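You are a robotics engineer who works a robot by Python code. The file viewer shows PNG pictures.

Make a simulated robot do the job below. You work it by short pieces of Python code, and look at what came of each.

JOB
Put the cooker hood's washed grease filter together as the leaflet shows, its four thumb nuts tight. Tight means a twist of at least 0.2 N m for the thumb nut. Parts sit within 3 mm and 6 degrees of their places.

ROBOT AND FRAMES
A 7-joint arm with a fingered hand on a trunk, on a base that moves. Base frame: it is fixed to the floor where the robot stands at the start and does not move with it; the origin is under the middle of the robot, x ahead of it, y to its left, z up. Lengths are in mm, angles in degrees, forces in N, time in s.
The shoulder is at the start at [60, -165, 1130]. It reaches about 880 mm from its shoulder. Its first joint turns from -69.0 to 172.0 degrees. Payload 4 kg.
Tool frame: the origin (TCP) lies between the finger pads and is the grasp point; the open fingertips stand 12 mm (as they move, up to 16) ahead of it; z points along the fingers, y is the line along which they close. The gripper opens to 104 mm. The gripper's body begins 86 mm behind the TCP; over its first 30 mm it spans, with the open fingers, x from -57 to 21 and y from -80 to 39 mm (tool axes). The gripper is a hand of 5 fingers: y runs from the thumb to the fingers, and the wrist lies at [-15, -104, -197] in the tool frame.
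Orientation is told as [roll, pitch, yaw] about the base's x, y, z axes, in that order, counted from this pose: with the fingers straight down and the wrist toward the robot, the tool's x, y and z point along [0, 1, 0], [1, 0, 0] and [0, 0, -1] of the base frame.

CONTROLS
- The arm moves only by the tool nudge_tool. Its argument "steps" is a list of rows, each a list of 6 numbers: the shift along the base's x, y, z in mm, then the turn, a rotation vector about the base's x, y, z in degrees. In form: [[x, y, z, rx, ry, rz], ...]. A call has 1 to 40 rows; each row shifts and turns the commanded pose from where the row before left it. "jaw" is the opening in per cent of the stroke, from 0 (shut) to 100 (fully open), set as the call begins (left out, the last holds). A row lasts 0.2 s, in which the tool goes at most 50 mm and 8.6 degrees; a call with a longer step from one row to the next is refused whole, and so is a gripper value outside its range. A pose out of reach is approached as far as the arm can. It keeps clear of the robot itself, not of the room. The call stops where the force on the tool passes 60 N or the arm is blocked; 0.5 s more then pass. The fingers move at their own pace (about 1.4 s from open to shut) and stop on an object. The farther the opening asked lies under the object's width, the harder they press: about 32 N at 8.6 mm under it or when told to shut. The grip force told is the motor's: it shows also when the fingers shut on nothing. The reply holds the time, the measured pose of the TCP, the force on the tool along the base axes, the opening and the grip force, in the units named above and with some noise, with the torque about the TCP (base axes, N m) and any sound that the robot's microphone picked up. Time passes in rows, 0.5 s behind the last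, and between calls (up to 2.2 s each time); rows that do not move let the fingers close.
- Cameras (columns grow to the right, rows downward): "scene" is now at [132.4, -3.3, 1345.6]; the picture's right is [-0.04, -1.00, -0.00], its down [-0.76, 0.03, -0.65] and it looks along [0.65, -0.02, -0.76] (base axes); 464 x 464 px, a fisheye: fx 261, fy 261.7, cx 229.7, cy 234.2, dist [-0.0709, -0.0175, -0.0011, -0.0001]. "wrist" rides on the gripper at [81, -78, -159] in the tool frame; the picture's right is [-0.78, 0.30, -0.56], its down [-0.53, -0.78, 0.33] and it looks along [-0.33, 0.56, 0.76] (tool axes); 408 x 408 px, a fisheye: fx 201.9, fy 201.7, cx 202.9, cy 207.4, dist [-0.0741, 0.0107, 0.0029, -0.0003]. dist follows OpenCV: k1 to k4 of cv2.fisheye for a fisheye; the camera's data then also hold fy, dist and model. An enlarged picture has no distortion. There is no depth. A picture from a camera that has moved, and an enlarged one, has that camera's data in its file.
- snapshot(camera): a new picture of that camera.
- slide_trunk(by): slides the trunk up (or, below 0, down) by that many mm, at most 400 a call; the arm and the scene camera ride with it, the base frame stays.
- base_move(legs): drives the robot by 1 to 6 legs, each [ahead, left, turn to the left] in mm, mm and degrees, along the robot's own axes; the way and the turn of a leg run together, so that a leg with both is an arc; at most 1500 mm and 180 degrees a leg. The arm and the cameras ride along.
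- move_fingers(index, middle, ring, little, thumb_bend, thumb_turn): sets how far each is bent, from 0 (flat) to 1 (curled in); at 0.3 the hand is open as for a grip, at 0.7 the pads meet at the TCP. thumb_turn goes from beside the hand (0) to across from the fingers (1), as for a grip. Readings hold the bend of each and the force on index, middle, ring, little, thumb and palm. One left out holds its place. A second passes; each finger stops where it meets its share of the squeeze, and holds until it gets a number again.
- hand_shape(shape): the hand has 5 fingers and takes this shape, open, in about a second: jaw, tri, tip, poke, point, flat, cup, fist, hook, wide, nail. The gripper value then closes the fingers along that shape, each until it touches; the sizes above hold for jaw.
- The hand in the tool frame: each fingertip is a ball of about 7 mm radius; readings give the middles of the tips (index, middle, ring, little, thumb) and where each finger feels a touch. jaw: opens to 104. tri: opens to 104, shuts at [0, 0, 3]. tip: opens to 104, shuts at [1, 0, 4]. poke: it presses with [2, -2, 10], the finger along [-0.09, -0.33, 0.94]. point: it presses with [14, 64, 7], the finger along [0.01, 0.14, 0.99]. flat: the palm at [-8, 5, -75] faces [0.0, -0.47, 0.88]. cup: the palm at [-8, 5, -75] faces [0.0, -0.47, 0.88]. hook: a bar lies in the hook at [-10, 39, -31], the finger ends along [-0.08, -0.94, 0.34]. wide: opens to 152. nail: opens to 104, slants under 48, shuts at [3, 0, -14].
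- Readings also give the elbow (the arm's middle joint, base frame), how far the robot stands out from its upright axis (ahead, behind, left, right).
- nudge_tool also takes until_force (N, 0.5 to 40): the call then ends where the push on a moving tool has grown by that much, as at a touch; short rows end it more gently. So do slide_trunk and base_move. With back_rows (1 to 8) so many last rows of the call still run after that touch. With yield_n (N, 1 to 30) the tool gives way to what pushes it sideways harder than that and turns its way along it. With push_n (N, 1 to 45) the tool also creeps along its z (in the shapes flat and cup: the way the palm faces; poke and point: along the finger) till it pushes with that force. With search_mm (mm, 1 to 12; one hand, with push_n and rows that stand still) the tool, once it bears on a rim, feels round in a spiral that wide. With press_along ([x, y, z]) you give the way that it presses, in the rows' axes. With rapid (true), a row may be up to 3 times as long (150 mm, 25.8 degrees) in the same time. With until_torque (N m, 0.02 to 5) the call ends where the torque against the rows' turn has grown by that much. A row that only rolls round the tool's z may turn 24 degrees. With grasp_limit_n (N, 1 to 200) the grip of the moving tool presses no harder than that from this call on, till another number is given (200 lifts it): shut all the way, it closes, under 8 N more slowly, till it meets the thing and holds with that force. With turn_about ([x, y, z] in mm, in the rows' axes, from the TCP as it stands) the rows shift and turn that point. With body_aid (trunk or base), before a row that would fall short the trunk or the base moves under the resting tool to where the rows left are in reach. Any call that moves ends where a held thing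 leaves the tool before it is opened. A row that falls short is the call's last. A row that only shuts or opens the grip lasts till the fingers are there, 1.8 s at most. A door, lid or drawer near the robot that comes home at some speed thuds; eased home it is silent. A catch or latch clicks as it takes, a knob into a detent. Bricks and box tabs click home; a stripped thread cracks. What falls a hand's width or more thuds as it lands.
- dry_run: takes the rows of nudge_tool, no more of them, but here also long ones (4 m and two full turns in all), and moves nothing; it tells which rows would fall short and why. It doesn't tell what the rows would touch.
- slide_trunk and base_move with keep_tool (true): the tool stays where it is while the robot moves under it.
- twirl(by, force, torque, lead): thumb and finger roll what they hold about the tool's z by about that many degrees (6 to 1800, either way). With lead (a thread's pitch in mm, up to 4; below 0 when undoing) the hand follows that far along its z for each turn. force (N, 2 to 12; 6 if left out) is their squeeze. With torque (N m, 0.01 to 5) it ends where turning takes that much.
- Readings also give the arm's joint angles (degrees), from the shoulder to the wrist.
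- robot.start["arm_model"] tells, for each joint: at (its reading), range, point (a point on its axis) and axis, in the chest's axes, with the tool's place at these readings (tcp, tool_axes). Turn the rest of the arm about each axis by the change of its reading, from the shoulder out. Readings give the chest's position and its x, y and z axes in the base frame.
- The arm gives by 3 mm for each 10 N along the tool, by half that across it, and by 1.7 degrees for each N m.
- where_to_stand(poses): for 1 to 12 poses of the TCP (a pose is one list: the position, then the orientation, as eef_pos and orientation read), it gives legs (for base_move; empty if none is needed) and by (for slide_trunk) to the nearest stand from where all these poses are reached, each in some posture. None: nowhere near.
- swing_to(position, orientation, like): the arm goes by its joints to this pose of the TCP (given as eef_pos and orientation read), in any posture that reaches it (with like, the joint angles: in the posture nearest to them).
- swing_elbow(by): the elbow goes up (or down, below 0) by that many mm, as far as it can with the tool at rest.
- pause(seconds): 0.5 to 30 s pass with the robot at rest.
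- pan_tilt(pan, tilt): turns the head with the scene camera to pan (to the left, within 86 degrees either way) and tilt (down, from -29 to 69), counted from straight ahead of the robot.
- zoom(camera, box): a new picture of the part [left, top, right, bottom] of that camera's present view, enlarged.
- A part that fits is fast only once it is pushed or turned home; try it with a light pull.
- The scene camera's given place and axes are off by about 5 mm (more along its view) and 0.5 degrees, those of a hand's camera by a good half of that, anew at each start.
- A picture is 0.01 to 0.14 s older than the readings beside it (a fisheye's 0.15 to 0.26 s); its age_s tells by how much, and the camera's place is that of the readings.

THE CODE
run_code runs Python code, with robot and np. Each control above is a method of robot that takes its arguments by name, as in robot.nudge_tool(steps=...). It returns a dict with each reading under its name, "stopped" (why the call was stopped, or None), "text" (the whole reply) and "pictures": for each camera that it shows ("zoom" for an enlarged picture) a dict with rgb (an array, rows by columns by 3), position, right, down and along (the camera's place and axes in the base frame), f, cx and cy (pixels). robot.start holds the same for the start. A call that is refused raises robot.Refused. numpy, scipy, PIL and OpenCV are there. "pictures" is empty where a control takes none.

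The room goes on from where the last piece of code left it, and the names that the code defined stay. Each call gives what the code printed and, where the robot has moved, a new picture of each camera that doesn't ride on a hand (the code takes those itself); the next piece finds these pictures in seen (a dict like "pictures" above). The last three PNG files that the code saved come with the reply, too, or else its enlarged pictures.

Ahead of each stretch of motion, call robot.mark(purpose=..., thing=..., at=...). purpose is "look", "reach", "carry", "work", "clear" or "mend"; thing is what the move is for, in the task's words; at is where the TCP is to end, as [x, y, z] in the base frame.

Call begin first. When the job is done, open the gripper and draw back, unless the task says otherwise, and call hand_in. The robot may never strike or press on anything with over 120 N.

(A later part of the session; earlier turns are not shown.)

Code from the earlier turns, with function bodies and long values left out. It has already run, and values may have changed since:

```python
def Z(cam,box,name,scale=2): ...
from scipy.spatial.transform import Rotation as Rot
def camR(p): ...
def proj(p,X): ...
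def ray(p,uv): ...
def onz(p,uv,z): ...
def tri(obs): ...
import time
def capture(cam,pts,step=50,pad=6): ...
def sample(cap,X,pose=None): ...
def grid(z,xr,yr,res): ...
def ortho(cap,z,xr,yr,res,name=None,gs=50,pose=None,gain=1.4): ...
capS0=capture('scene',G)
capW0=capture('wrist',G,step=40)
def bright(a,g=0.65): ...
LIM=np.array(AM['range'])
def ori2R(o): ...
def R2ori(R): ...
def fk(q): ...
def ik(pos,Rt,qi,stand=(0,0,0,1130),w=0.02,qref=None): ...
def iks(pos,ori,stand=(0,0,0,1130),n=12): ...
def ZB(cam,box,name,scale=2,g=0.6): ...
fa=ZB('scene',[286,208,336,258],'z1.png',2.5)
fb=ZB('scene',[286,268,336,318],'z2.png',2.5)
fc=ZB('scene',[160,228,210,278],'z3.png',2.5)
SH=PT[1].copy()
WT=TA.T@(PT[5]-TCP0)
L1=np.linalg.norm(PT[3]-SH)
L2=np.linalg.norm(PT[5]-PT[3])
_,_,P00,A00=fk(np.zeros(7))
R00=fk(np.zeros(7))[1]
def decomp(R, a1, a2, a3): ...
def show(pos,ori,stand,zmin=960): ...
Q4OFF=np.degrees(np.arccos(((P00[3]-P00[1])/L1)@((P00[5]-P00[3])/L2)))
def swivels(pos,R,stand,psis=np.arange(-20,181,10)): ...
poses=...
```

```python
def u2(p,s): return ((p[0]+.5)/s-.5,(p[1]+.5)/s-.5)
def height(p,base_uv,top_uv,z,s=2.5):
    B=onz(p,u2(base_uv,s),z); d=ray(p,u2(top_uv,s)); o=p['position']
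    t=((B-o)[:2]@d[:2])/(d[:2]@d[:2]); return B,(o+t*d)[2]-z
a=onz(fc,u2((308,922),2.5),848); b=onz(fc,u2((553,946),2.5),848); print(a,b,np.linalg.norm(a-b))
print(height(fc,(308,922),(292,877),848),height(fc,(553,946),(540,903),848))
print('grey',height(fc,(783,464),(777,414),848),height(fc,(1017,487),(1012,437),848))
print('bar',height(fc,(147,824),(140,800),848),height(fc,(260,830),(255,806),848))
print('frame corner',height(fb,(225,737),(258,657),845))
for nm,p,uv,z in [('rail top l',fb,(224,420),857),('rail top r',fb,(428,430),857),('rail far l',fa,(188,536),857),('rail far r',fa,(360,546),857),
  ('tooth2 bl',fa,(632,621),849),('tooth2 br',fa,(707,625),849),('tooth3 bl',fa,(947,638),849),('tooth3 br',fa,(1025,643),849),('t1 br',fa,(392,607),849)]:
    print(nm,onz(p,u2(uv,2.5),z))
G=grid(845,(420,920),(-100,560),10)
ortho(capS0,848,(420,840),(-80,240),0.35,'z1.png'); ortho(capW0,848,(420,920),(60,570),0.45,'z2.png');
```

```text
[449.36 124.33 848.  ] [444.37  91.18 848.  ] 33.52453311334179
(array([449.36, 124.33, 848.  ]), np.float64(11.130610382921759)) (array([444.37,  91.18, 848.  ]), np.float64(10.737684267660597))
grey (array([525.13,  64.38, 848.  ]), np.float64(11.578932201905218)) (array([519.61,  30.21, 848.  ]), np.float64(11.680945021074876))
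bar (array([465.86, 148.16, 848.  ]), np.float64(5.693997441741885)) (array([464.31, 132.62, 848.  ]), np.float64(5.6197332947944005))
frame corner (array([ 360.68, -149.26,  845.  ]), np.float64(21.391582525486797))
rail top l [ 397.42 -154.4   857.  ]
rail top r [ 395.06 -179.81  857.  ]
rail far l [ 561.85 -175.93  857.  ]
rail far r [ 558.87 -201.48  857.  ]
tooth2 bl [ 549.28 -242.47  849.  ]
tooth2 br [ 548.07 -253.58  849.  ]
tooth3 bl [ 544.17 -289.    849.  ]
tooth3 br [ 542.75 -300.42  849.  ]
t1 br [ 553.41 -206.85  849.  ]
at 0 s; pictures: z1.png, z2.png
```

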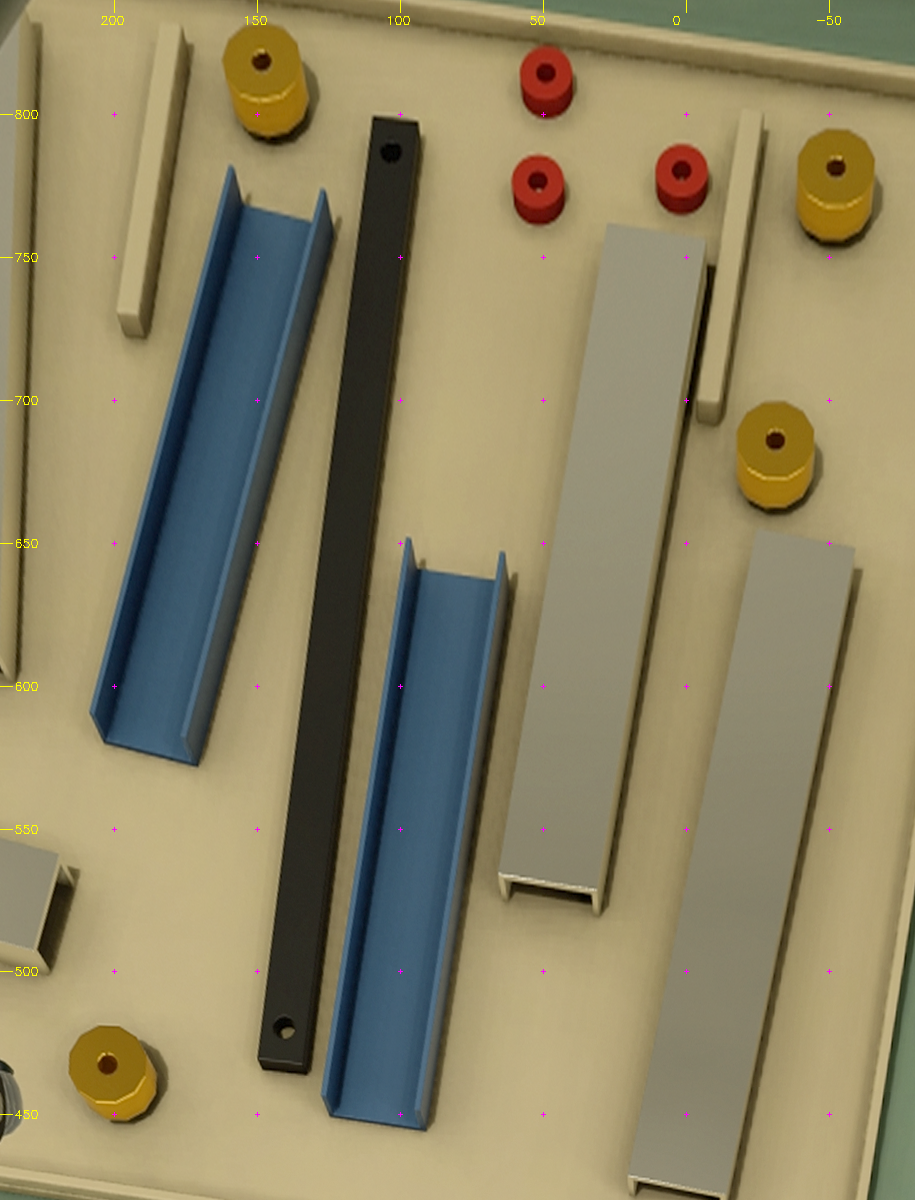

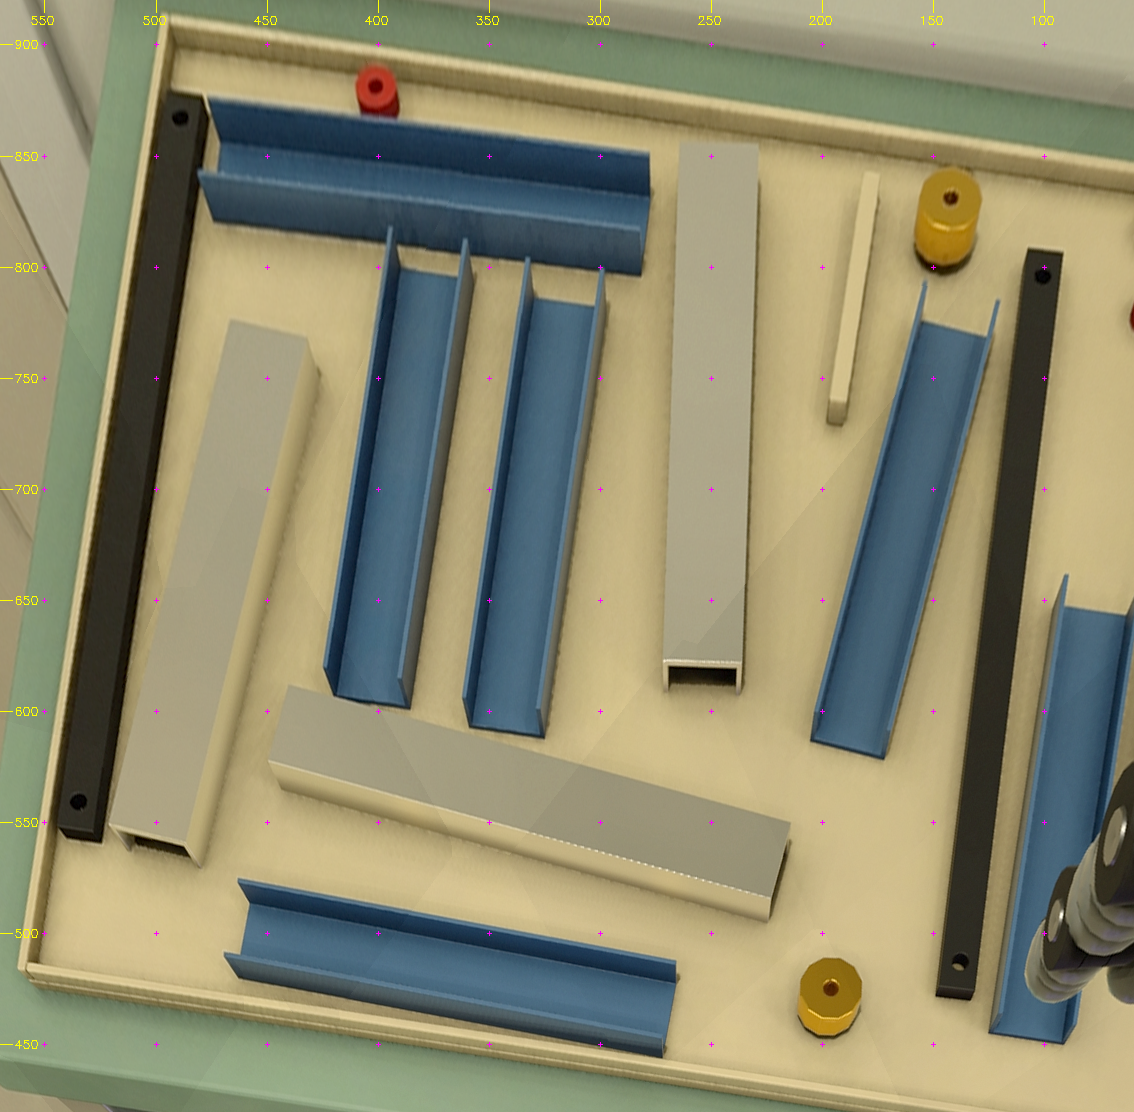

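```python
lib=r'''
import numpy as np, cv2
from PIL import Image
from scipy.spatial.transform import Rotation as Rot
from scipy.optimize import least_squares
from scipy.ndimage import gaussian_filter1d
DIM=dict(Lb=192.,Wb=34.,Hb=11.,tb=2.,fb=1.,Lg=220.,Wg=34.,Hg=12.,tg=2.,fg=1.5,Lr=328.,Wr=16.,Hr=6.,Dr=303.,rh=3.7,rn=13.5,Hn=15.,rnh=3.2,rw=9.,Hw=6.,rwh=3.5,ztray=848.)
CAL={'scene':np.zeros(6),'wrist':np.zeros(6)}
def cpose(cap,cal=None,extra=None):
    b=cap['base']; c=(CAL if cal is None else cal)[cap['cam']]+(cap.get('dp',0) if extra is None else extra)
    R=camR(b); o=np.asarray(b['position'],float)+R.T@c[:3]
    return o,Rot.from_rotvec(np.radians(c[3:])).as_matrix().T@R
def posed(cap):
    o,R=cpose(cap); return dict(position=o,right=R[0],down=R[1],along=R[2])
def circ(cx,cy,z,r,n=16):
    a=np.arange(n+1)*2*np.pi/n; k=1/np.cos(np.pi/n)**0.67
    P=np.stack([cx+k*r*np.cos(a),cy+k*r*np.sin(a),np.full(n+1,z)],1); return [(P[i],P[i+1],0.) for i in range(n)]
def shape(t,D):
    """edges [(p0,p1,r)], boxes [(lo,hi)]"""
    E=[];B=[]
    def e(a,b,r=0.): E.append((a,b,r))
    if t in('blue','grey'):
        k=t[0]; L,W,H,w,f=D['L'+k]/2,D['W'+k]/2,D['H'+k],D['t'+k],D['f'+k]
        for s in(1,-1):
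            e((-L,s*W,0),(L,s*W,0)); e((-L,s*W,H),(L,s*W,H))
            if t=='blue': e((-L,s*(W-w),H),(L,s*(W-w),H))
            B.append(((-L,min(s*W,s*(W-w)),0),(L,max(s*W,s*(W-w)),H)))
            for q in(1,-1): e((s*L,q*W,0),(s*L,q*W,H))
            if t=='blue':
                e((s*L,-W,0),(s*L,W,0)); e((s*L,-W+w,f),(s*L,W-w,f))
                for q in(1,-1): e((s*L,q*(W-w),f),(s*L,q*(W-w),H))
            else:
                e((s*L,-W,H),(s*L,W,H)); e((s*L,-W+w,H-f),(s*L,W-w,H-f))
        B.append(((-L,-W,0),(L,W,f)) if t=='blue' else ((-L,-W,H-f),(L,W,H)))
    elif t=='bar':
        L,W,H=D['Lr']/2,D['Wr']/2,D['Hr']
        for s in(1,-1):
            for z in(0,H): e((-L,s*W,z),(L,s*W,z)); e((s*L,-W,z),(s*L,W,z))
            E+=circ(s*D['Dr']/2,0,H,D['rh'],10)
        B.append(((-L,-W,0),(L,W,H)))
    elif t in('nut','washer'):
        k=t[0]; r,H=D['r'+k],D['H'+k]
        E+=circ(0,0,H,r,16)+circ(0,0,H,D['r'+k+'h'],10)
        for s in(1,-1): e((0,0,H*0.3),(0,0,H),s*r)
    elif t=='frame': return frame_shape(D)
    return E,B
def oR(o): return Rot.from_euler('xyz',o[3:6],degrees=True).as_matrix()
def wedges(t,o,D):
    E,_=shape(t,D); R=oR(o)
    return np.array([e[0] for e in E],float)@R.T+o[:3],np.array([e[1] for e in E],float)@R.T+o[:3],np.array([e[2] for e in E])
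def visible(X,cam,objs,D):
    vis=np.ones(len(X),bool)
    for t,o in objs:
        B=shape(t,D)[1]
        if not B: continue
        R=oR(o); x=(X-o[:3])@R; c=(cam-o[:3])@R; d=c-x; d=np.where(np.abs(d)<1e-9,1e-9,d)
        for lo,hi in B:
            t1=(np.array(lo)+.08-x)/d; t2=(np.array(hi)-.08-x)/d
            a=np.minimum(t1,t2).max(1); b=np.maximum(t1,t2).min(1)
            vis&=~((a<b)&(b>0)&(a<1))
    return vis
def esamples(t,o,cam,D,others=(),sp=3.):
    A,B,r=wedges(t,o,D); X=[];I=[]
    for i in range(len(A)):
        l=np.linalg.norm(B[i]-A[i]); n=max(1,int(round(l/(sp if l<45 else 2.5*sp))))
        for f in (np.arange(n)+.5)/n: X.append(A[i]+f*(B[i]-A[i])); I.append(i)
    X=np.array(X); I=np.array(I); T=(B-A)[I]; Ln=np.linalg.norm(T,axis=1); T/=Ln[:,None]
    V=X-cam; V/=np.linalg.norm(V,axis=1)[:,None]; N=np.cross(T,V); sn=np.linalg.norm(N,axis=1); N/=sn[:,None]
    X=X+N*r[I][:,None]
    ok=visible(X,cam,[(t,o)]+list(others),D)&(sn>0.25)
    return X[ok],I[ok],T[ok],N[ok],np.minimum(Ln[ok]*0.3,1.2)
def profiles(cap,X,T,N,hl,w,ds=0.1):
    s=np.arange(-w,w+ds/2,ds); a=np.array([-1,-.5,0,.5,1])
    ps=posed(cap); best=np.full(len(X),-1e9); idx=np.full(len(X),-1); tl=[dict(p,**ps) for p in cap['tiles']]
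    for k,p in enumerate(tl):
        n=p['rgb'].shape[0]; m=1e9
        for q in(-w,w):
            uv=proj(p,X+q*N); m=np.minimum(m,np.minimum(uv.min(1),n-1-uv.max(1)))
        sc=np.where(m>2,np.minimum(m,60)+p['f']*0.05,-1e10); sel=sc>best; best[sel]=sc[sel]; idx[sel]=k
    out=np.zeros((len(X),len(s),3),np.float32)
    for k in set(idx)-{-1}:
        j=idx==k; P=X[j][:,None,None]+s[None,:,None,None]*N[j][:,None,None]+(a[None,None,:,None]*hl[j][:,None,None,None])*T[j][:,None,None]
        uv=proj(tl[k],P).astype(np.float32).reshape(j.sum(),-1,2)
        out[j]=cv2.remap(tl[k]['rgb'].astype(np.float32),uv[...,0],uv[...,1],cv2.INTER_CUBIC).reshape(j.sum(),len(s),5,3).mean(2)
    out=np.sqrt(np.maximum(out,0)+4)
    g=np.linalg.norm(gaussian_filter1d(out,0.2/ds,axis=1,order=1),axis=2)/ds
    return s,g,idx>=0
def coarse(cap,t,o,w=8,dyaw=2.,others=(),wt=True):
    cam=cpose(cap)[0]; X,I,T,N,hl=esamples(t,o,cam,DIM,others)
    s,g,ok=profiles(cap,X,T,N,hl,w*1.5+dyaw*2); g=np.tanh(gaussian_filter1d(g,2,axis=1)/3)*ok[:,None]
    rel=X-o[:3]; Jy=np.radians(1)*(N[:,1]*rel[:,0]-N[:,0]*rel[:,1]); best=(-1,)
    d=np.arange(-w,w+.01,0.4); DX,DY=np.meshgrid(d,d); DX=DX.ravel(); DY=DY.ravel()
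    for a in np.arange(-dyaw,dyaw+.01,0.2):
        sh=DX[:,None]*N[:,0]+DY[:,None]*N[:,1]+a*Jy
        k=np.clip(np.round((sh-s[0])/(s[1]-s[0])).astype(int),0,len(s)-1)
        sc=g[np.arange(len(X))[None,:],k].mean(1); j=sc.argmax()
        if sc[j]>best[0]: best=(sc[j],DX[j],DY[j],a)
    return o+np.array([best[1],best[2],0,0,0,best[3]]),best[0]
def detect(cap,t,o,w=0.9,others=(),gmin=0.9,mask=None):
    cam,R=cpose(cap); X,I,T,N,hl=esamples(t,o,cam,DIM,others)
    s,g,ok=profiles(cap,X,T,N,hl,w+0.5)
    pk=np.zeros_like(g,bool); pk[:,1:-1]=(g[:,1:-1]>g[:,:-2])&(g[:,1:-1]>=g[:,2:]); pk&=np.abs(s)<=w
    sc=np.where(pk,g*np.exp(-0.5*(s/w)**2),0); k=np.clip(sc.argmax(1),1,len(s)-2); r=np.arange(len(X))
    ok&=(sc[r,k]>0)&(g[r,k]>gmin)
    if mask is not None: ok&=mask(X)
    den=g[r,k-1]-2*g[r,k]+g[r,k+1]; sub=np.clip(0.5*(g[r,k-1]-g[r,k+1])/np.where(den==0,-1,den),-1,1)
    P=X+N*(s[k]+sub*(s[1]-s[0]))[:,None]; d=(P-cam)@R.T; d/=np.linalg.norm(d,axis=1)[:,None]
    return dict(cap=cap,t=t,I=I[ok],d=d[ok],w=np.tanh(g[r,k][ok]/2.5),n=len(X))
def eres(ob,o,D,cal=None,extra=None):
    cam,R=cpose(ob['cap'],cal,extra); A,B,r=wedges(ob['t'],o,D); I=ob['I']; d=ob['d']@R
    n=np.cross((B-A)[I],d); n/=np.linalg.norm(n,axis=1)[:,None]
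    return ((cam-A[I])*n).sum(1)-r[I]
def overlay(cap,objs,centre,half,name=None,px=900,g=0.7,pts=(),others=()):
    cam,R=cpose(cap); c=np.asarray(centre,float); v=(c-cam)/np.linalg.norm(c-cam)
    rt=np.cross(v,[0,0,1.]); rt/=np.linalg.norm(rt); dn=np.cross(v,rt); dist=np.linalg.norm(c-cam)
    hw,hh=(half,half) if np.isscalar(half) else half; k=px/2/hw
    a=(np.arange(px)+.5)/k-hw; b=(np.arange(int(px*hh/hw))+.5)/k-hh
    im=bright(sample(cap,c+a[None,:,None]*rt+b[:,None,None]*dn,posed(cap)),g).copy()
    def to(X):
        q=np.atleast_2d(X)-cam; q=q*dist/(q@v)[:,None]; return np.stack([(q@rt+hw)*k-.5,(q@dn+hh)*k-.5],1)
    for j,(t,o) in enumerate(objs):
        X=esamples(t,o,cam,DIM,[x for i,x in enumerate(objs) if i!=j]+list(others),sp=0.8)[0]
        col={'frame':(255,255,0)}.get(t,(255,0,255))
        for u in to(X):
            if abs(u).max()<5000: cv2.circle(im,tuple(np.round(u*16).astype(int)),12,col,-1,cv2.LINE_AA,4)
    for P,r in pts:
        u=to(P)[0]; cv2.circle(im,tuple(np.round(u*16).astype(int)),int(max(r*k*dist/((P-cam)@v),2)*16),(0,255,255),1,cv2.LINE_AA,4)
    if name: Image.fromarray(im).save(name)
    def back(u):
        d=c+((u[0]+.5)/k-hw)*rt+((u[1]+.5)/k-hh)*dn-cam; return cam,d/np.linalg.norm(d)
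    return im,back
'''
exec(lib)
capS0['cam']='scene'; capW0['cam']='wrist'
def mk(x,y,yaw,z=848.): return np.array([x,y,z,0,0,yaw],float)
def ends(a,b): return mk((a[0]+b[0])/2,(a[1]+b[1])/2,np.degrees(np.arctan2(b[1]-a[1],b[0]-a[0])))
PARTS={'B1':('blue',ends((447,108),(638,80))),'B2':('blue',ends((576,187),(765,141))),'B3':('blue',ends((590,342),(783,317))),'B4':('blue',ends((604,403),(797,377))),
'B5':('blue',ends((462,269),(497,458))),'B6':('blue',ends((814,280),(838,472))),'G1':('grey',ends((522,47),(741,11))),'G2':('grey',ends((419,2),(636,-41))),
'G3':('grey',ends((608,253),(830,246))),'G4':('grey',ends((522,219),(581,436))),'G5':('grey',ends((533,496),(751,443))),'R1':('bar',ends((465,140),(791,101))),'R2':('bar',ends((542,532),(868,482))),
'N1':('nut',mk(458,196,0)),'N2':('nut',mk(669,-30,0)),'N3':('nut',mk(762,-51,0)),'N4':('nut',mk(799,144,0)),'W1':('washer',mk(806,49,0)),'W2':('washer',mk(769,52,0)),'W3':('washer',mk(772,2,0)),'W4':('washer',mk(870,400,0))}
SEEN={'S0':['B1','B2','G1','G2','R1','N1','N2','N3','N4','W1','W2','W3'],'W0':['B2','B3','B4','B5','B6','G3','G4','G5','R1','R2','N1','N3','N4','W1','W2','W3','W4','B1']}
CAPS={'S0':capS0,'W0':capW0}
LOC={}
for c,l in SEEN.items():
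    for k in l:
        t,o=PARTS[k]; o2,sc=coarse(CAPS[c],t,o,w=10 if t in('nut','washer') else 7,dyaw=0 if t in('nut','washer') else 1.6); LOC[c,k]=o2
        print(c,k,o2[[0,1,5]],round(sc,2))
overlay(capS0,[(PARTS[k][0],LOC['S0',k]) for k in SEEN['S0']],[610,90,850],(170,130),'z1.png',1300)
overlay(capW0,[(PARTS[k][0],LOC['W0',k]) for k in SEEN['W0']],[620,330,850],(260,170),'z2.png',1300);
```

```text
S0 B1 [542.3   93.4   -8.74] 0.73
S0 B2 [669.5  163.8  -14.28] 0.73
S0 G1 [629.3   29.2   -9.53] 0.64
S0 G2 [525.3  -18.5  -11.41] 0.58
S0 R1 [627.8  119.9   -6.82] 0.71
S0 N1 [457.2 196.    0. ] 0.84
S0 N2 [669.  -30.4   0. ] 0.8
S0 N3 [761.2 -51.    0. ] 0.78
S0 N4 [797.4 144.    0. ] 0.78
S0 W1 [806.4  48.6   0. ] 0.86
S0 W2 [769.   51.2   0. ] 0.9
S0 W3 [772.4   1.6   0. ] 0.91
W0 B2 [676.3  165.   -14.28] 0.69
W0 B3 [685.9  328.5   -8.18] 0.65
W0 B4 [698.7  388.6   -8.47] 0.73
W0 B5 [479.3  363.3   79.31] 0.7
W0 B6 [825.8  374.6   82.87] 0.75
W0 G3 [716.4  250.9   -1.81] 0.64
W0 G4 [550.5  326.1   74.59] 0.61
W0 G5 [639.   470.9  -13.46] 0.37
W0 R1 [634.2  121.9   -6.82] 0.78
W0 R2 [703.2  508.    -8.52] 0.71
W0 N1 [463.2 198.8   0. ] 0.55
W0 N3 [766.8 -48.2   0. ] 0.47
W0 N4 [803.8 147.2   0. ] 0.5
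W0 W1 [805.6  53.4   0. ] 0.59
W0 W2 [775.   53.6   0. ] 0.63
W0 W3 [771.6   6.8   0. ] 0.61
W0 W4 [869.6 398.8   0. ] 0.84
W0 B1 [547.9   94.2   -8.74] 0.63
at 0 s; pictures: z1.png, z2.png
```

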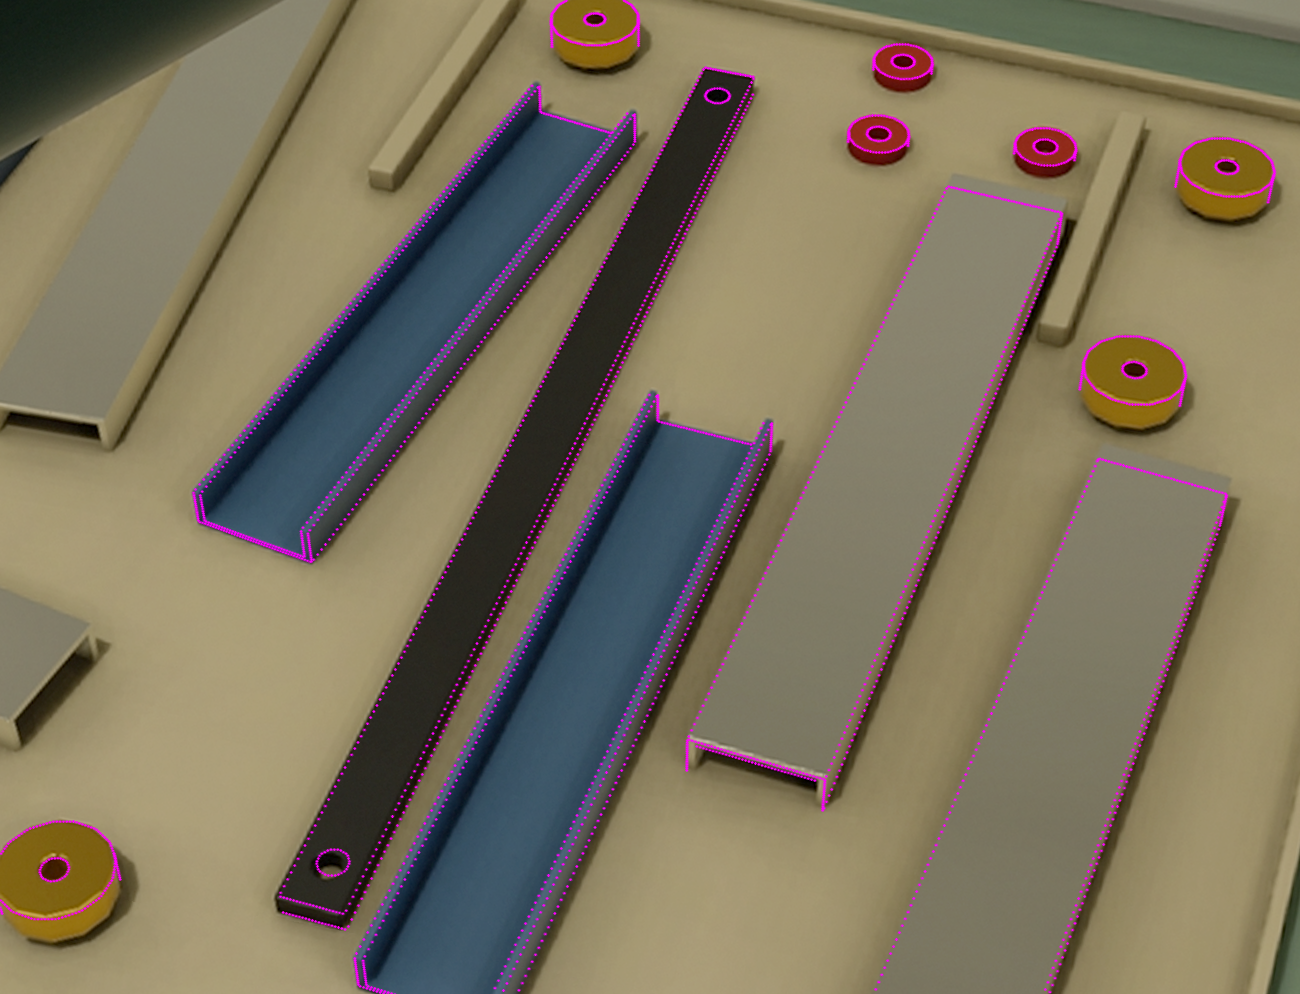

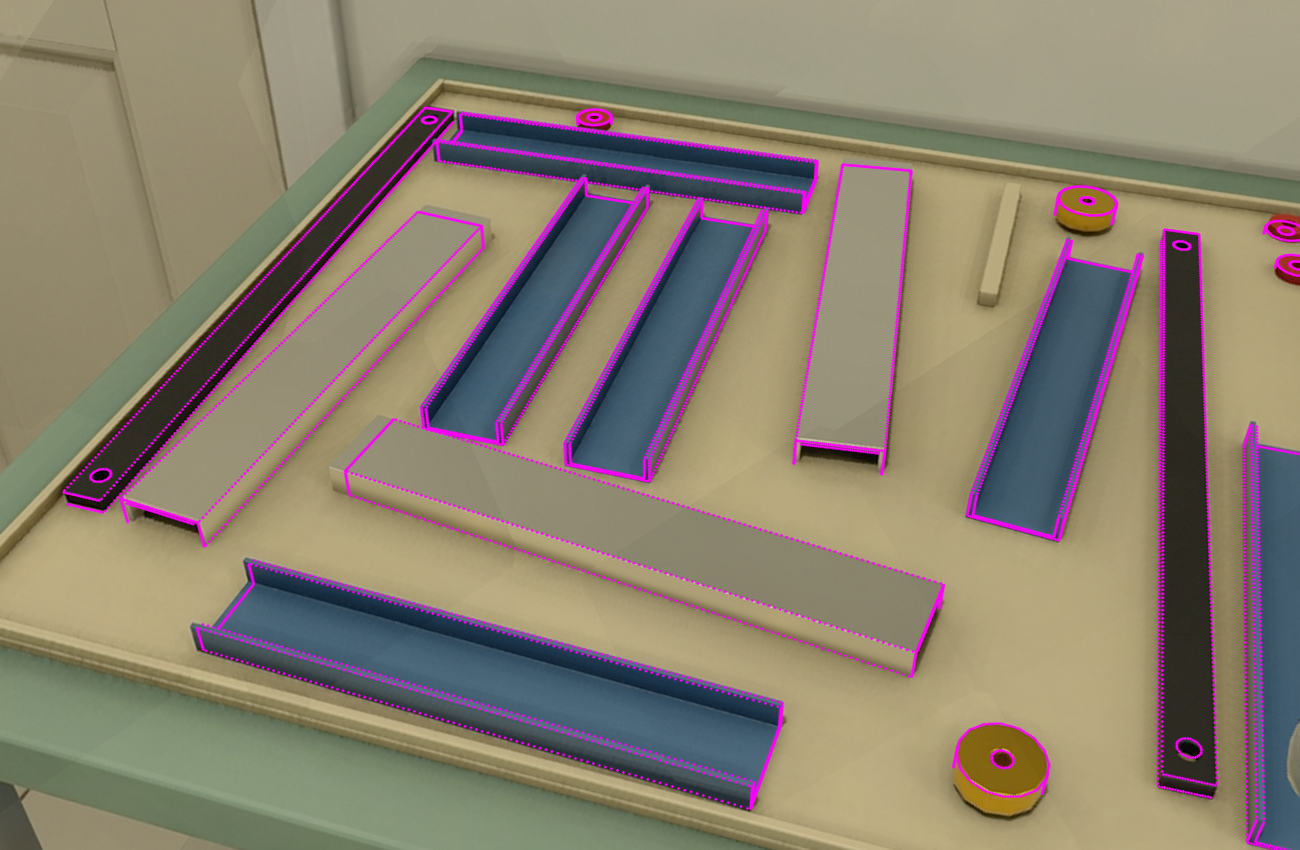

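```python
lib2=r'''
CALSIG={'scene':np.array([3,3,5,.3,.3,.3]),'wrist':np.array([2,2,3,.2,.2,.2])}
DPSIG={'scene':np.array([.3,.3,.3,.03,.03,.03]),'wrist':np.array([.3,.3,.3,.05,.05,.05])}
def gn(P,blocks,iters=6,verbose=False):
    """P: dict name->array ; blocks: list of (names,func(P)->res,robust)"""
    keys=list(P); off={}; n=0
    for k in keys: off[k]=n; n+=len(P[k])
    for it in range(iters):
        H=np.zeros((n,n)); g=np.zeros(n); cost=0
        for names,f,rob in blocks:
            r=f(P)
            if len(r)==0: continue
            J=[];ix=[]
            for k in names:
                k,js=(k,range(len(P[k]))) if isinstance(k,str) else k
                for j in js:
                    v=P[k][j]; P[k][j]=v+1e-3; J.append((f(P)-r)/1e-3); P[k][j]=v; ix.append(off[k]+j)
            J=np.array(J).T; w=np.ones(len(r)) if not rob else rob[1]/(1+(r/(rob[0]*(1+4*0.4**it)))**2)
            H[np.ix_(ix,ix)]+=J.T@(w[:,None]*J); g[ix]+=J.T@(w*r); cost+=(w*r*r).sum()
        d=-np.linalg.solve(H+1e-6*np.eye(n),g)
        for k in keys: P[k]+=d[off[k]:off[k]+len(P[k])]
        if verbose: print(it,round(cost,1),abs(d).max().round(3))
    C=np.linalg.inv(H+1e-6*np.eye(n)); sd=np.sqrt(np.diag(C))
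    return {k:sd[off[k]:off[k]+len(P[k])] for k in keys}
DKEYS={'blue':['Lb','Wb','Hb','tb','fb'],'grey':['Lg','Wg','Hg','tg','fg'],'bar':['Lr','Wr','Hr','Dr','rh'],'nut':['rn','Hn','rnh'],'washer':['rw','Hw','rwh']}
def bundle(OBS,iters=6,fixdims=False,extra=None,verbose=False):
    """OBS: {(cap,part):ob}; tray parts have x,y,yaw free; 'F' also z"""
    dk=list(DIM); P={'D':np.array([DIM[k] for k in dk]),'scene':CAL['scene'].copy(),'wrist':CAL['wrist'].copy()}; D0=P['D'].copy(); bl=[]
    for (c,k),ob in OBS.items():
        t,o=PARTS[k]; cam=CAPS[c]['cam']
        P.setdefault('p'+k,o[[0,1,5]].copy()); P.setdefault('c'+c,np.array(CAPS[c].get('dp',np.zeros(6)),float))
        zk='ztab' if t=='frame' else 'ztray'
        def f(P,c=c,k=k,ob=ob,cam=cam,zk=zk):
            D=dict(zip(dk,P['D'])); p=P['p'+k]
            return eres(ob,np.array([p[0],p[1],D[zk],0,0,p[2]]),D,{cam:P[cam]},P['c'+c])/0.2
        ds=[dk.index(x) for x in ([] if fixdims else DKEYS[t])+[zk]]
        bl.append((['p'+k,'c'+c,cam,('D',ds)],f,(1.,ob['w']*0.3)))
    bl.append((['D'],lambda P:(P['D']-D0)/5,None))
    for k in list(P):
        if k in CALSIG: bl.append(([k],lambda P,k=k:P[k]/CALSIG[k],None))
        elif k[0]=='c': bl.append(([k],lambda P,k=k:P[k]/DPSIG[CAPS[k[1:]]['cam']],None))
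        elif k[0]=='p': bl.append(([k],lambda P,k=k,v=P[k].copy():(P[k]-v)/20,None))
    if extra: bl+=extra(P,dk)
    sd=gn(P,bl,iters,verbose)
    DIM.update(zip(dk,map(float,P['D'])))
    for k in P:
        if k in CALSIG: CAL[k]=P[k]
        elif k[0]=='c': CAPS[k[1:]]['dp']=P[k]
        elif k[0]=='p':
            t=PARTS[k[1:]][0]; PARTS[k[1:]]=(t,np.array([P[k][0],P[k][1],DIM['ztab' if t=='frame' else 'ztray'],0,0,P[k][2]]))
    return P,sd
def nb(k,keys):
    return [PARTS[j] for j in keys if j!=k and PARTS[j][0] not in('nut','washer') and np.linalg.norm(PARTS[j][1][:2]-PARTS[k][1][:2])<220]
def report(P,sd):
    print({k:round(v,2) for k,v in DIM.items()}); print('sd ztray',sd['D'][list(DIM).index('ztray')].round(2))
    for k in CALSIG: print(k,CAL[k],sd[k])
'''
exec(lib2)
DIM['Lg']=228.
for (c,k) in list(LOC):
    t=PARTS[k][0]
    if t=='grey':
        o=LOC[c,k].copy(); o[:2]+=4*np.array([np.cos(np.radians(o[5])),np.sin(np.radians(o[5]))]); LOC[c,k]=coarse(CAPS[c],t,o,w=3,dyaw=0.6)[0]
bad=[('W0','W1'),('W0','W2'),('W0','W3')]
OBS={}
for (c,k),o in LOC.items():
    PARTS[k]=(PARTS[k][0],o)
    if (c,k) not in bad: OBS[c,k]=detect(CAPS[c],PARTS[k][0],o,w=1.0)
t0=time.time()
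for it in range(3):
    P,sd=bundle(OBS,5); 
    for c,k in LOC: OBS[c,k]=detect(CAPS[c],*PARTS[k],w=0.9,others=nb(k,SEEN[c]))
report(P,sd); print(time.time()-t0)
for (c,k),ob in OBS.items():
    r=eres(ob,PARTS[k][1],DIM); print(c,k,PARTS[k][1][[0,1,5]],len(r),ob['n'],np.median(abs(r)).round(2))
```

```text
{'Lb': 189.31, 'Wb': 33.66, 'Hb': 11.58, 'tb': 1.86, 'fb': 1.18, 'Lg': 221.89, 'Wg': 33.69, 'Hg': 12.2, 'tg': 2.0, 'fg': 0.05, 'Lr': 322.02, 'Wr': 15.69, 'Hr': 5.33, 'Dr': 298.77, 'rh': 3.53, 'rn': 13.0, 'Hn': 12.48, 'rnh': 3.09, 'rw': 8.87, 'Hw': 4.87, 'rwh': 3.27, 'ztray': 855.58}
sd ztray 2.57
scene [-1.63 -3.59  3.87 -0.18 -0.27  0.12] [1.91 1.72 2.65 0.07 0.12 0.13]
wrist [-0.35  1.47  0.76 -0.07  0.1   0.03] [1.63 1.6  2.37 0.1  0.07 0.12]
7.336573123931885
S0 B1 [538.48  96.11  -8.68] 176 176 0.05
S0 B2 [663.47 165.18 -14.38] 172 175 0.04
S0 G1 [628.11  32.49  -9.52] 119 134 0.07
S0 G2 [522.54 -13.93 -11.03] 97 134 0.18
S0 R1 [622.66 122.97  -6.96] 152 164 0.08
S0 N1 [457.36 198.32  -1.35] 48 48 0.17
S0 N2 [665.05 -25.27  -1.76] 48 48 0.16
S0 N3 [755.7  -45.36  -3.33] 48 48 0.17
S0 N4 [792.01 146.78   0.74] 48 48 0.15
S0 W1 [798.18  52.47  -3.3 ] 28 28 0.07
S0 W2 [761.54  55.19   0.4 ] 28 28 0.07
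S0 W3 [764.94   6.29  -0.87] 28 28 0.07
W0 B2 [663.47 165.18 -14.38] 177 178 0.07
W0 B3 [673.11 324.31  -8.37] 176 176 0.06
W0 B4 [685.84 382.73  -8.65] 171 172 0.05
W0 B5 [470.87 359.87  79.28] 174 174 0.05
W0 B6 [808.5  370.43  82.68] 166 168 0.12
W0 G3 [704.64 248.7   -1.96] 94 101 0.09
W0 G4 [541.41 325.84  74.56] 128 144 0.09
W0 G5 [629.62 462.21 -13.68] 111 134 0.08
W0 R1 [622.66 122.97  -6.96] 164 164 0.05
W0 R2 [691.45 499.67  -8.55] 163 163 0.06
W0 N1 [457.36 198.32  -1.35] 48 48 0.19
W0 N3 [755.7  -45.36  -3.33] 46 48 0.18
W0 N4 [792.01 146.78   0.74] 47 48 0.22
W0 W4 [853.91 393.34  -0.62] 28 28 0.09
W0 B1 [538.48  96.11  -8.68] 168 176 0.07
W0 W1 [798.18  52.47  -3.3 ] 28 28 0.06
W0 W2 [761.54  55.19   0.4 ] 28 28 0.06
W0 W3 [764.94   6.29  -0.87] 28 28 0.06
at 0 s; pictures: none, as the robot has not moved
```

```python
ST={}
def upd(r,show=True):
    ST.update({k:v for k,v in r.items() if k not in('pictures','text')})
    if show:
        print('t',r.get('t'),'stop:',r.get('stopped'),'| pos',r.get('eef_pos'),r.get('orientation'),'F',r.get('contact_force'),'T',r.get('ft_torque'),'gap',r.get('finger_gap'),r.get('finger_force'),'ff',r.get('finger forces'),'q',np.round(r.get('joint angles',[]),0))
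        ex={k:v for k,v in r.items() if k not in KNOWN}
        if ex: print('   ',ex)
    return r
KNOWN=set(robot.start.keys())
robot.mark(purpose='reach',thing='blue baffle',at=[424,408,1093])
r=upd(robot.base_move(legs=[[132,268,-7]])); print(r['text'])
r=upd(robot.slide_trunk(by=40))
r=upd(robot.pan_tilt(pan=-22,tilt=52))
r=upd(robot.hand_shape(shape='tri')); print(r['text'])
```

```text
t 2.4 stop: None | pos [425.0, 406.4, 1051.7] [0.0, 0.1, -7.2] F [0.2, 1.0, 0.4] T [-0.02, -0.03, 0.0] gap 103.5 0.0 ff [0.1, 0.0, 0.0, 0.0, 0.0, 0.0] q [127.  -9. -82. 120.  94. -97. 130.]
t: 2.4
eef_pos: [425.0, 406.4, 1051.7]
orientation: [0.0, 0.1, -7.2]
contact_force: [0.2, 1.0, 0.4]
ft_torque: [-0.02, -0.03, 0.0]
finger_gap: 103.5
finger_force: 0.0
shape: jaw
bend: [0.3, 0.3, 0.3, 0.3, 0.3, 0.97]
finger forces: [0.1, 0.0, 0.0, 0.0, 0.0, 0.0]
fingertips: [[5.0, 58.2, 3.2], [-10.8, 59.5, 4.1], [-28.3, 59.3, -0.1], [-42.9, 56.8, -18.7], [-0.5, -58.9, 2.1]]
joint angles: [126.7, -9.1, -82.1, 120.5, 93.8, -97.0, 129.9]
elbow: [459.7, 127.2, 1330.7]
trunk travel left (down, up): [-625.0, 285.0]
robot x, y, heading: [149.7, 259.5, -7.2]
stands out: [409.0, 240.0, 240.0, 240.0]
chest position: [150.5, 259.3, 1130.1]
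chest axes: [[0.9924, -0.1234, -0.0019], [0.1234, 0.9924, 0.0], [0.0019, -0.0002, 1.0]]
head pan, tilt: [-2.1, 49.1]
t 3.6 stop: None | pos [425.4, 406.3, 1092.6] [0.0, 0.1, -7.2] F [-0.1, -0.9, -0.3] T [-0.01, -0.01, -0.01] gap 103.5 0.0 ff [0.1, 0.1, 0.0, 0.0, 0.0, 0.0] q [127.  -9. -82. 121.  94. -97. 130.]
t 4.8 stop: None | pos [425.4, 406.2, 1093.0] [0.0, 0.1, -7.2] F [-0.2, 0.6, 0.6] T [-0.01, 0.0, 0.01] gap 103.5 0.2 ff [0.1, 0.0, 0.1, 0.1, 0.0, 0.1] q [127.  -9. -82. 121.  94. -97. 130.]
t 5.7 stop: None | pos [425.3, 406.2, 1093.1] [0.0, 0.1, -7.2] F [0.6, 0.3, 0.1] T [0.01, 0.02, 0.05] gap 102.0 0.0 ff [0.1, 0.1, 0.0, 0.0, 0.0, 0.1] q [127.  -9. -82. 121.  94. -97. 130.]
t: 5.7
eef_pos: [425.3, 406.2, 1093.1]
orientation: [0.0, 0.1, -7.2]
contact_force: [0.6, 0.3, 0.1]
ft_torque: [0.01, 0.02, 0.05]
finger_gap: 102.0
finger_force: 0.0
shape: tri
bend: [0.31, 0.3, 0.92, 0.92, 0.3, 0.97]
finger forces: [0.1, 0.1, 0.0, 0.0, 0.0, 0.1]
fingertips: [[7.7, 58.2, 2.9], [-9.4, 58.7, 4.1], [-24.6, -7.3, -49.9], [-35.5, -9.1, -54.7], [-0.5, -58.9, 2.1]]
joint angles: [126.8, -9.1, -82.2, 120.6, 93.9, -96.8, 129.9]
elbow: [458.2, 127.2, 1370.8]
trunk travel left (down, up): [-665.0, 245.0]
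robot x, y, heading: [149.9, 259.9, -7.2]
stands out: [408.0, 240.0, 240.0, 240.0]
chest position: [150.0, 259.4, 1169.6]
chest axes: [[0.9924, -0.1234, -0.0017], [0.1234, 0.9924, 0.0002], [0.0016, -0.0004, 1.0]]
head pan, tilt: [-21.9, 51.9]
at 6 s; pictures: scene
```

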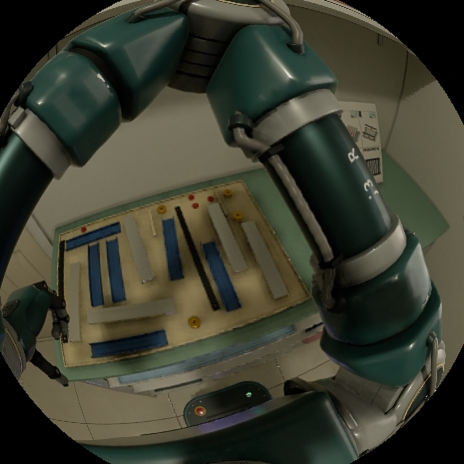

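```python
ZB('scene',[335,100,395,185],'z1.png',2.2)
def cap(cam,pts,name=None,step=None,pad=6):
    c=capture(cam,pts,step=step or (60 if cam=='scene' else 55),pad=pad); c['cam']=cam; c['st']=dict(ST)
    if name: CAPS[name]=c
    return c
G=np.array([e for k in PARTS for e in esamples(*PARTS[k],np.array([300,300,1400.]),DIM)[0]])
c1=cap('scene',G,'S1'); c2=cap('wrist',G,'W1',step=45)
print(len(c1['tiles']),len(c2['tiles']))
for c in (c1,c2): print({a:b for a,b in c['base'].items() if a in('position','along','right')})
overlay(c1,list(PARTS.values()),[640,230,855],(330,210),'z2.png',1400)
overlay(c2,list(PARTS.values()),[640,330,855],(330,210),'z3.png',1400);
```

```text
11 17
{'position': array([ 267.6,  215.4, 1381.3]), 'right': array([-0.49, -0.87,  0.  ]), 'along': array([ 0.54, -0.3 , -0.79])}
{'position': array([ 357. ,  496.5, 1253. ]), 'right': array([ 0.2 , -0.81,  0.56]), 'along': array([ 0.51, -0.4 , -0.76])}
at 6 s; pictures: z1.png, z2.png, z3.png
```

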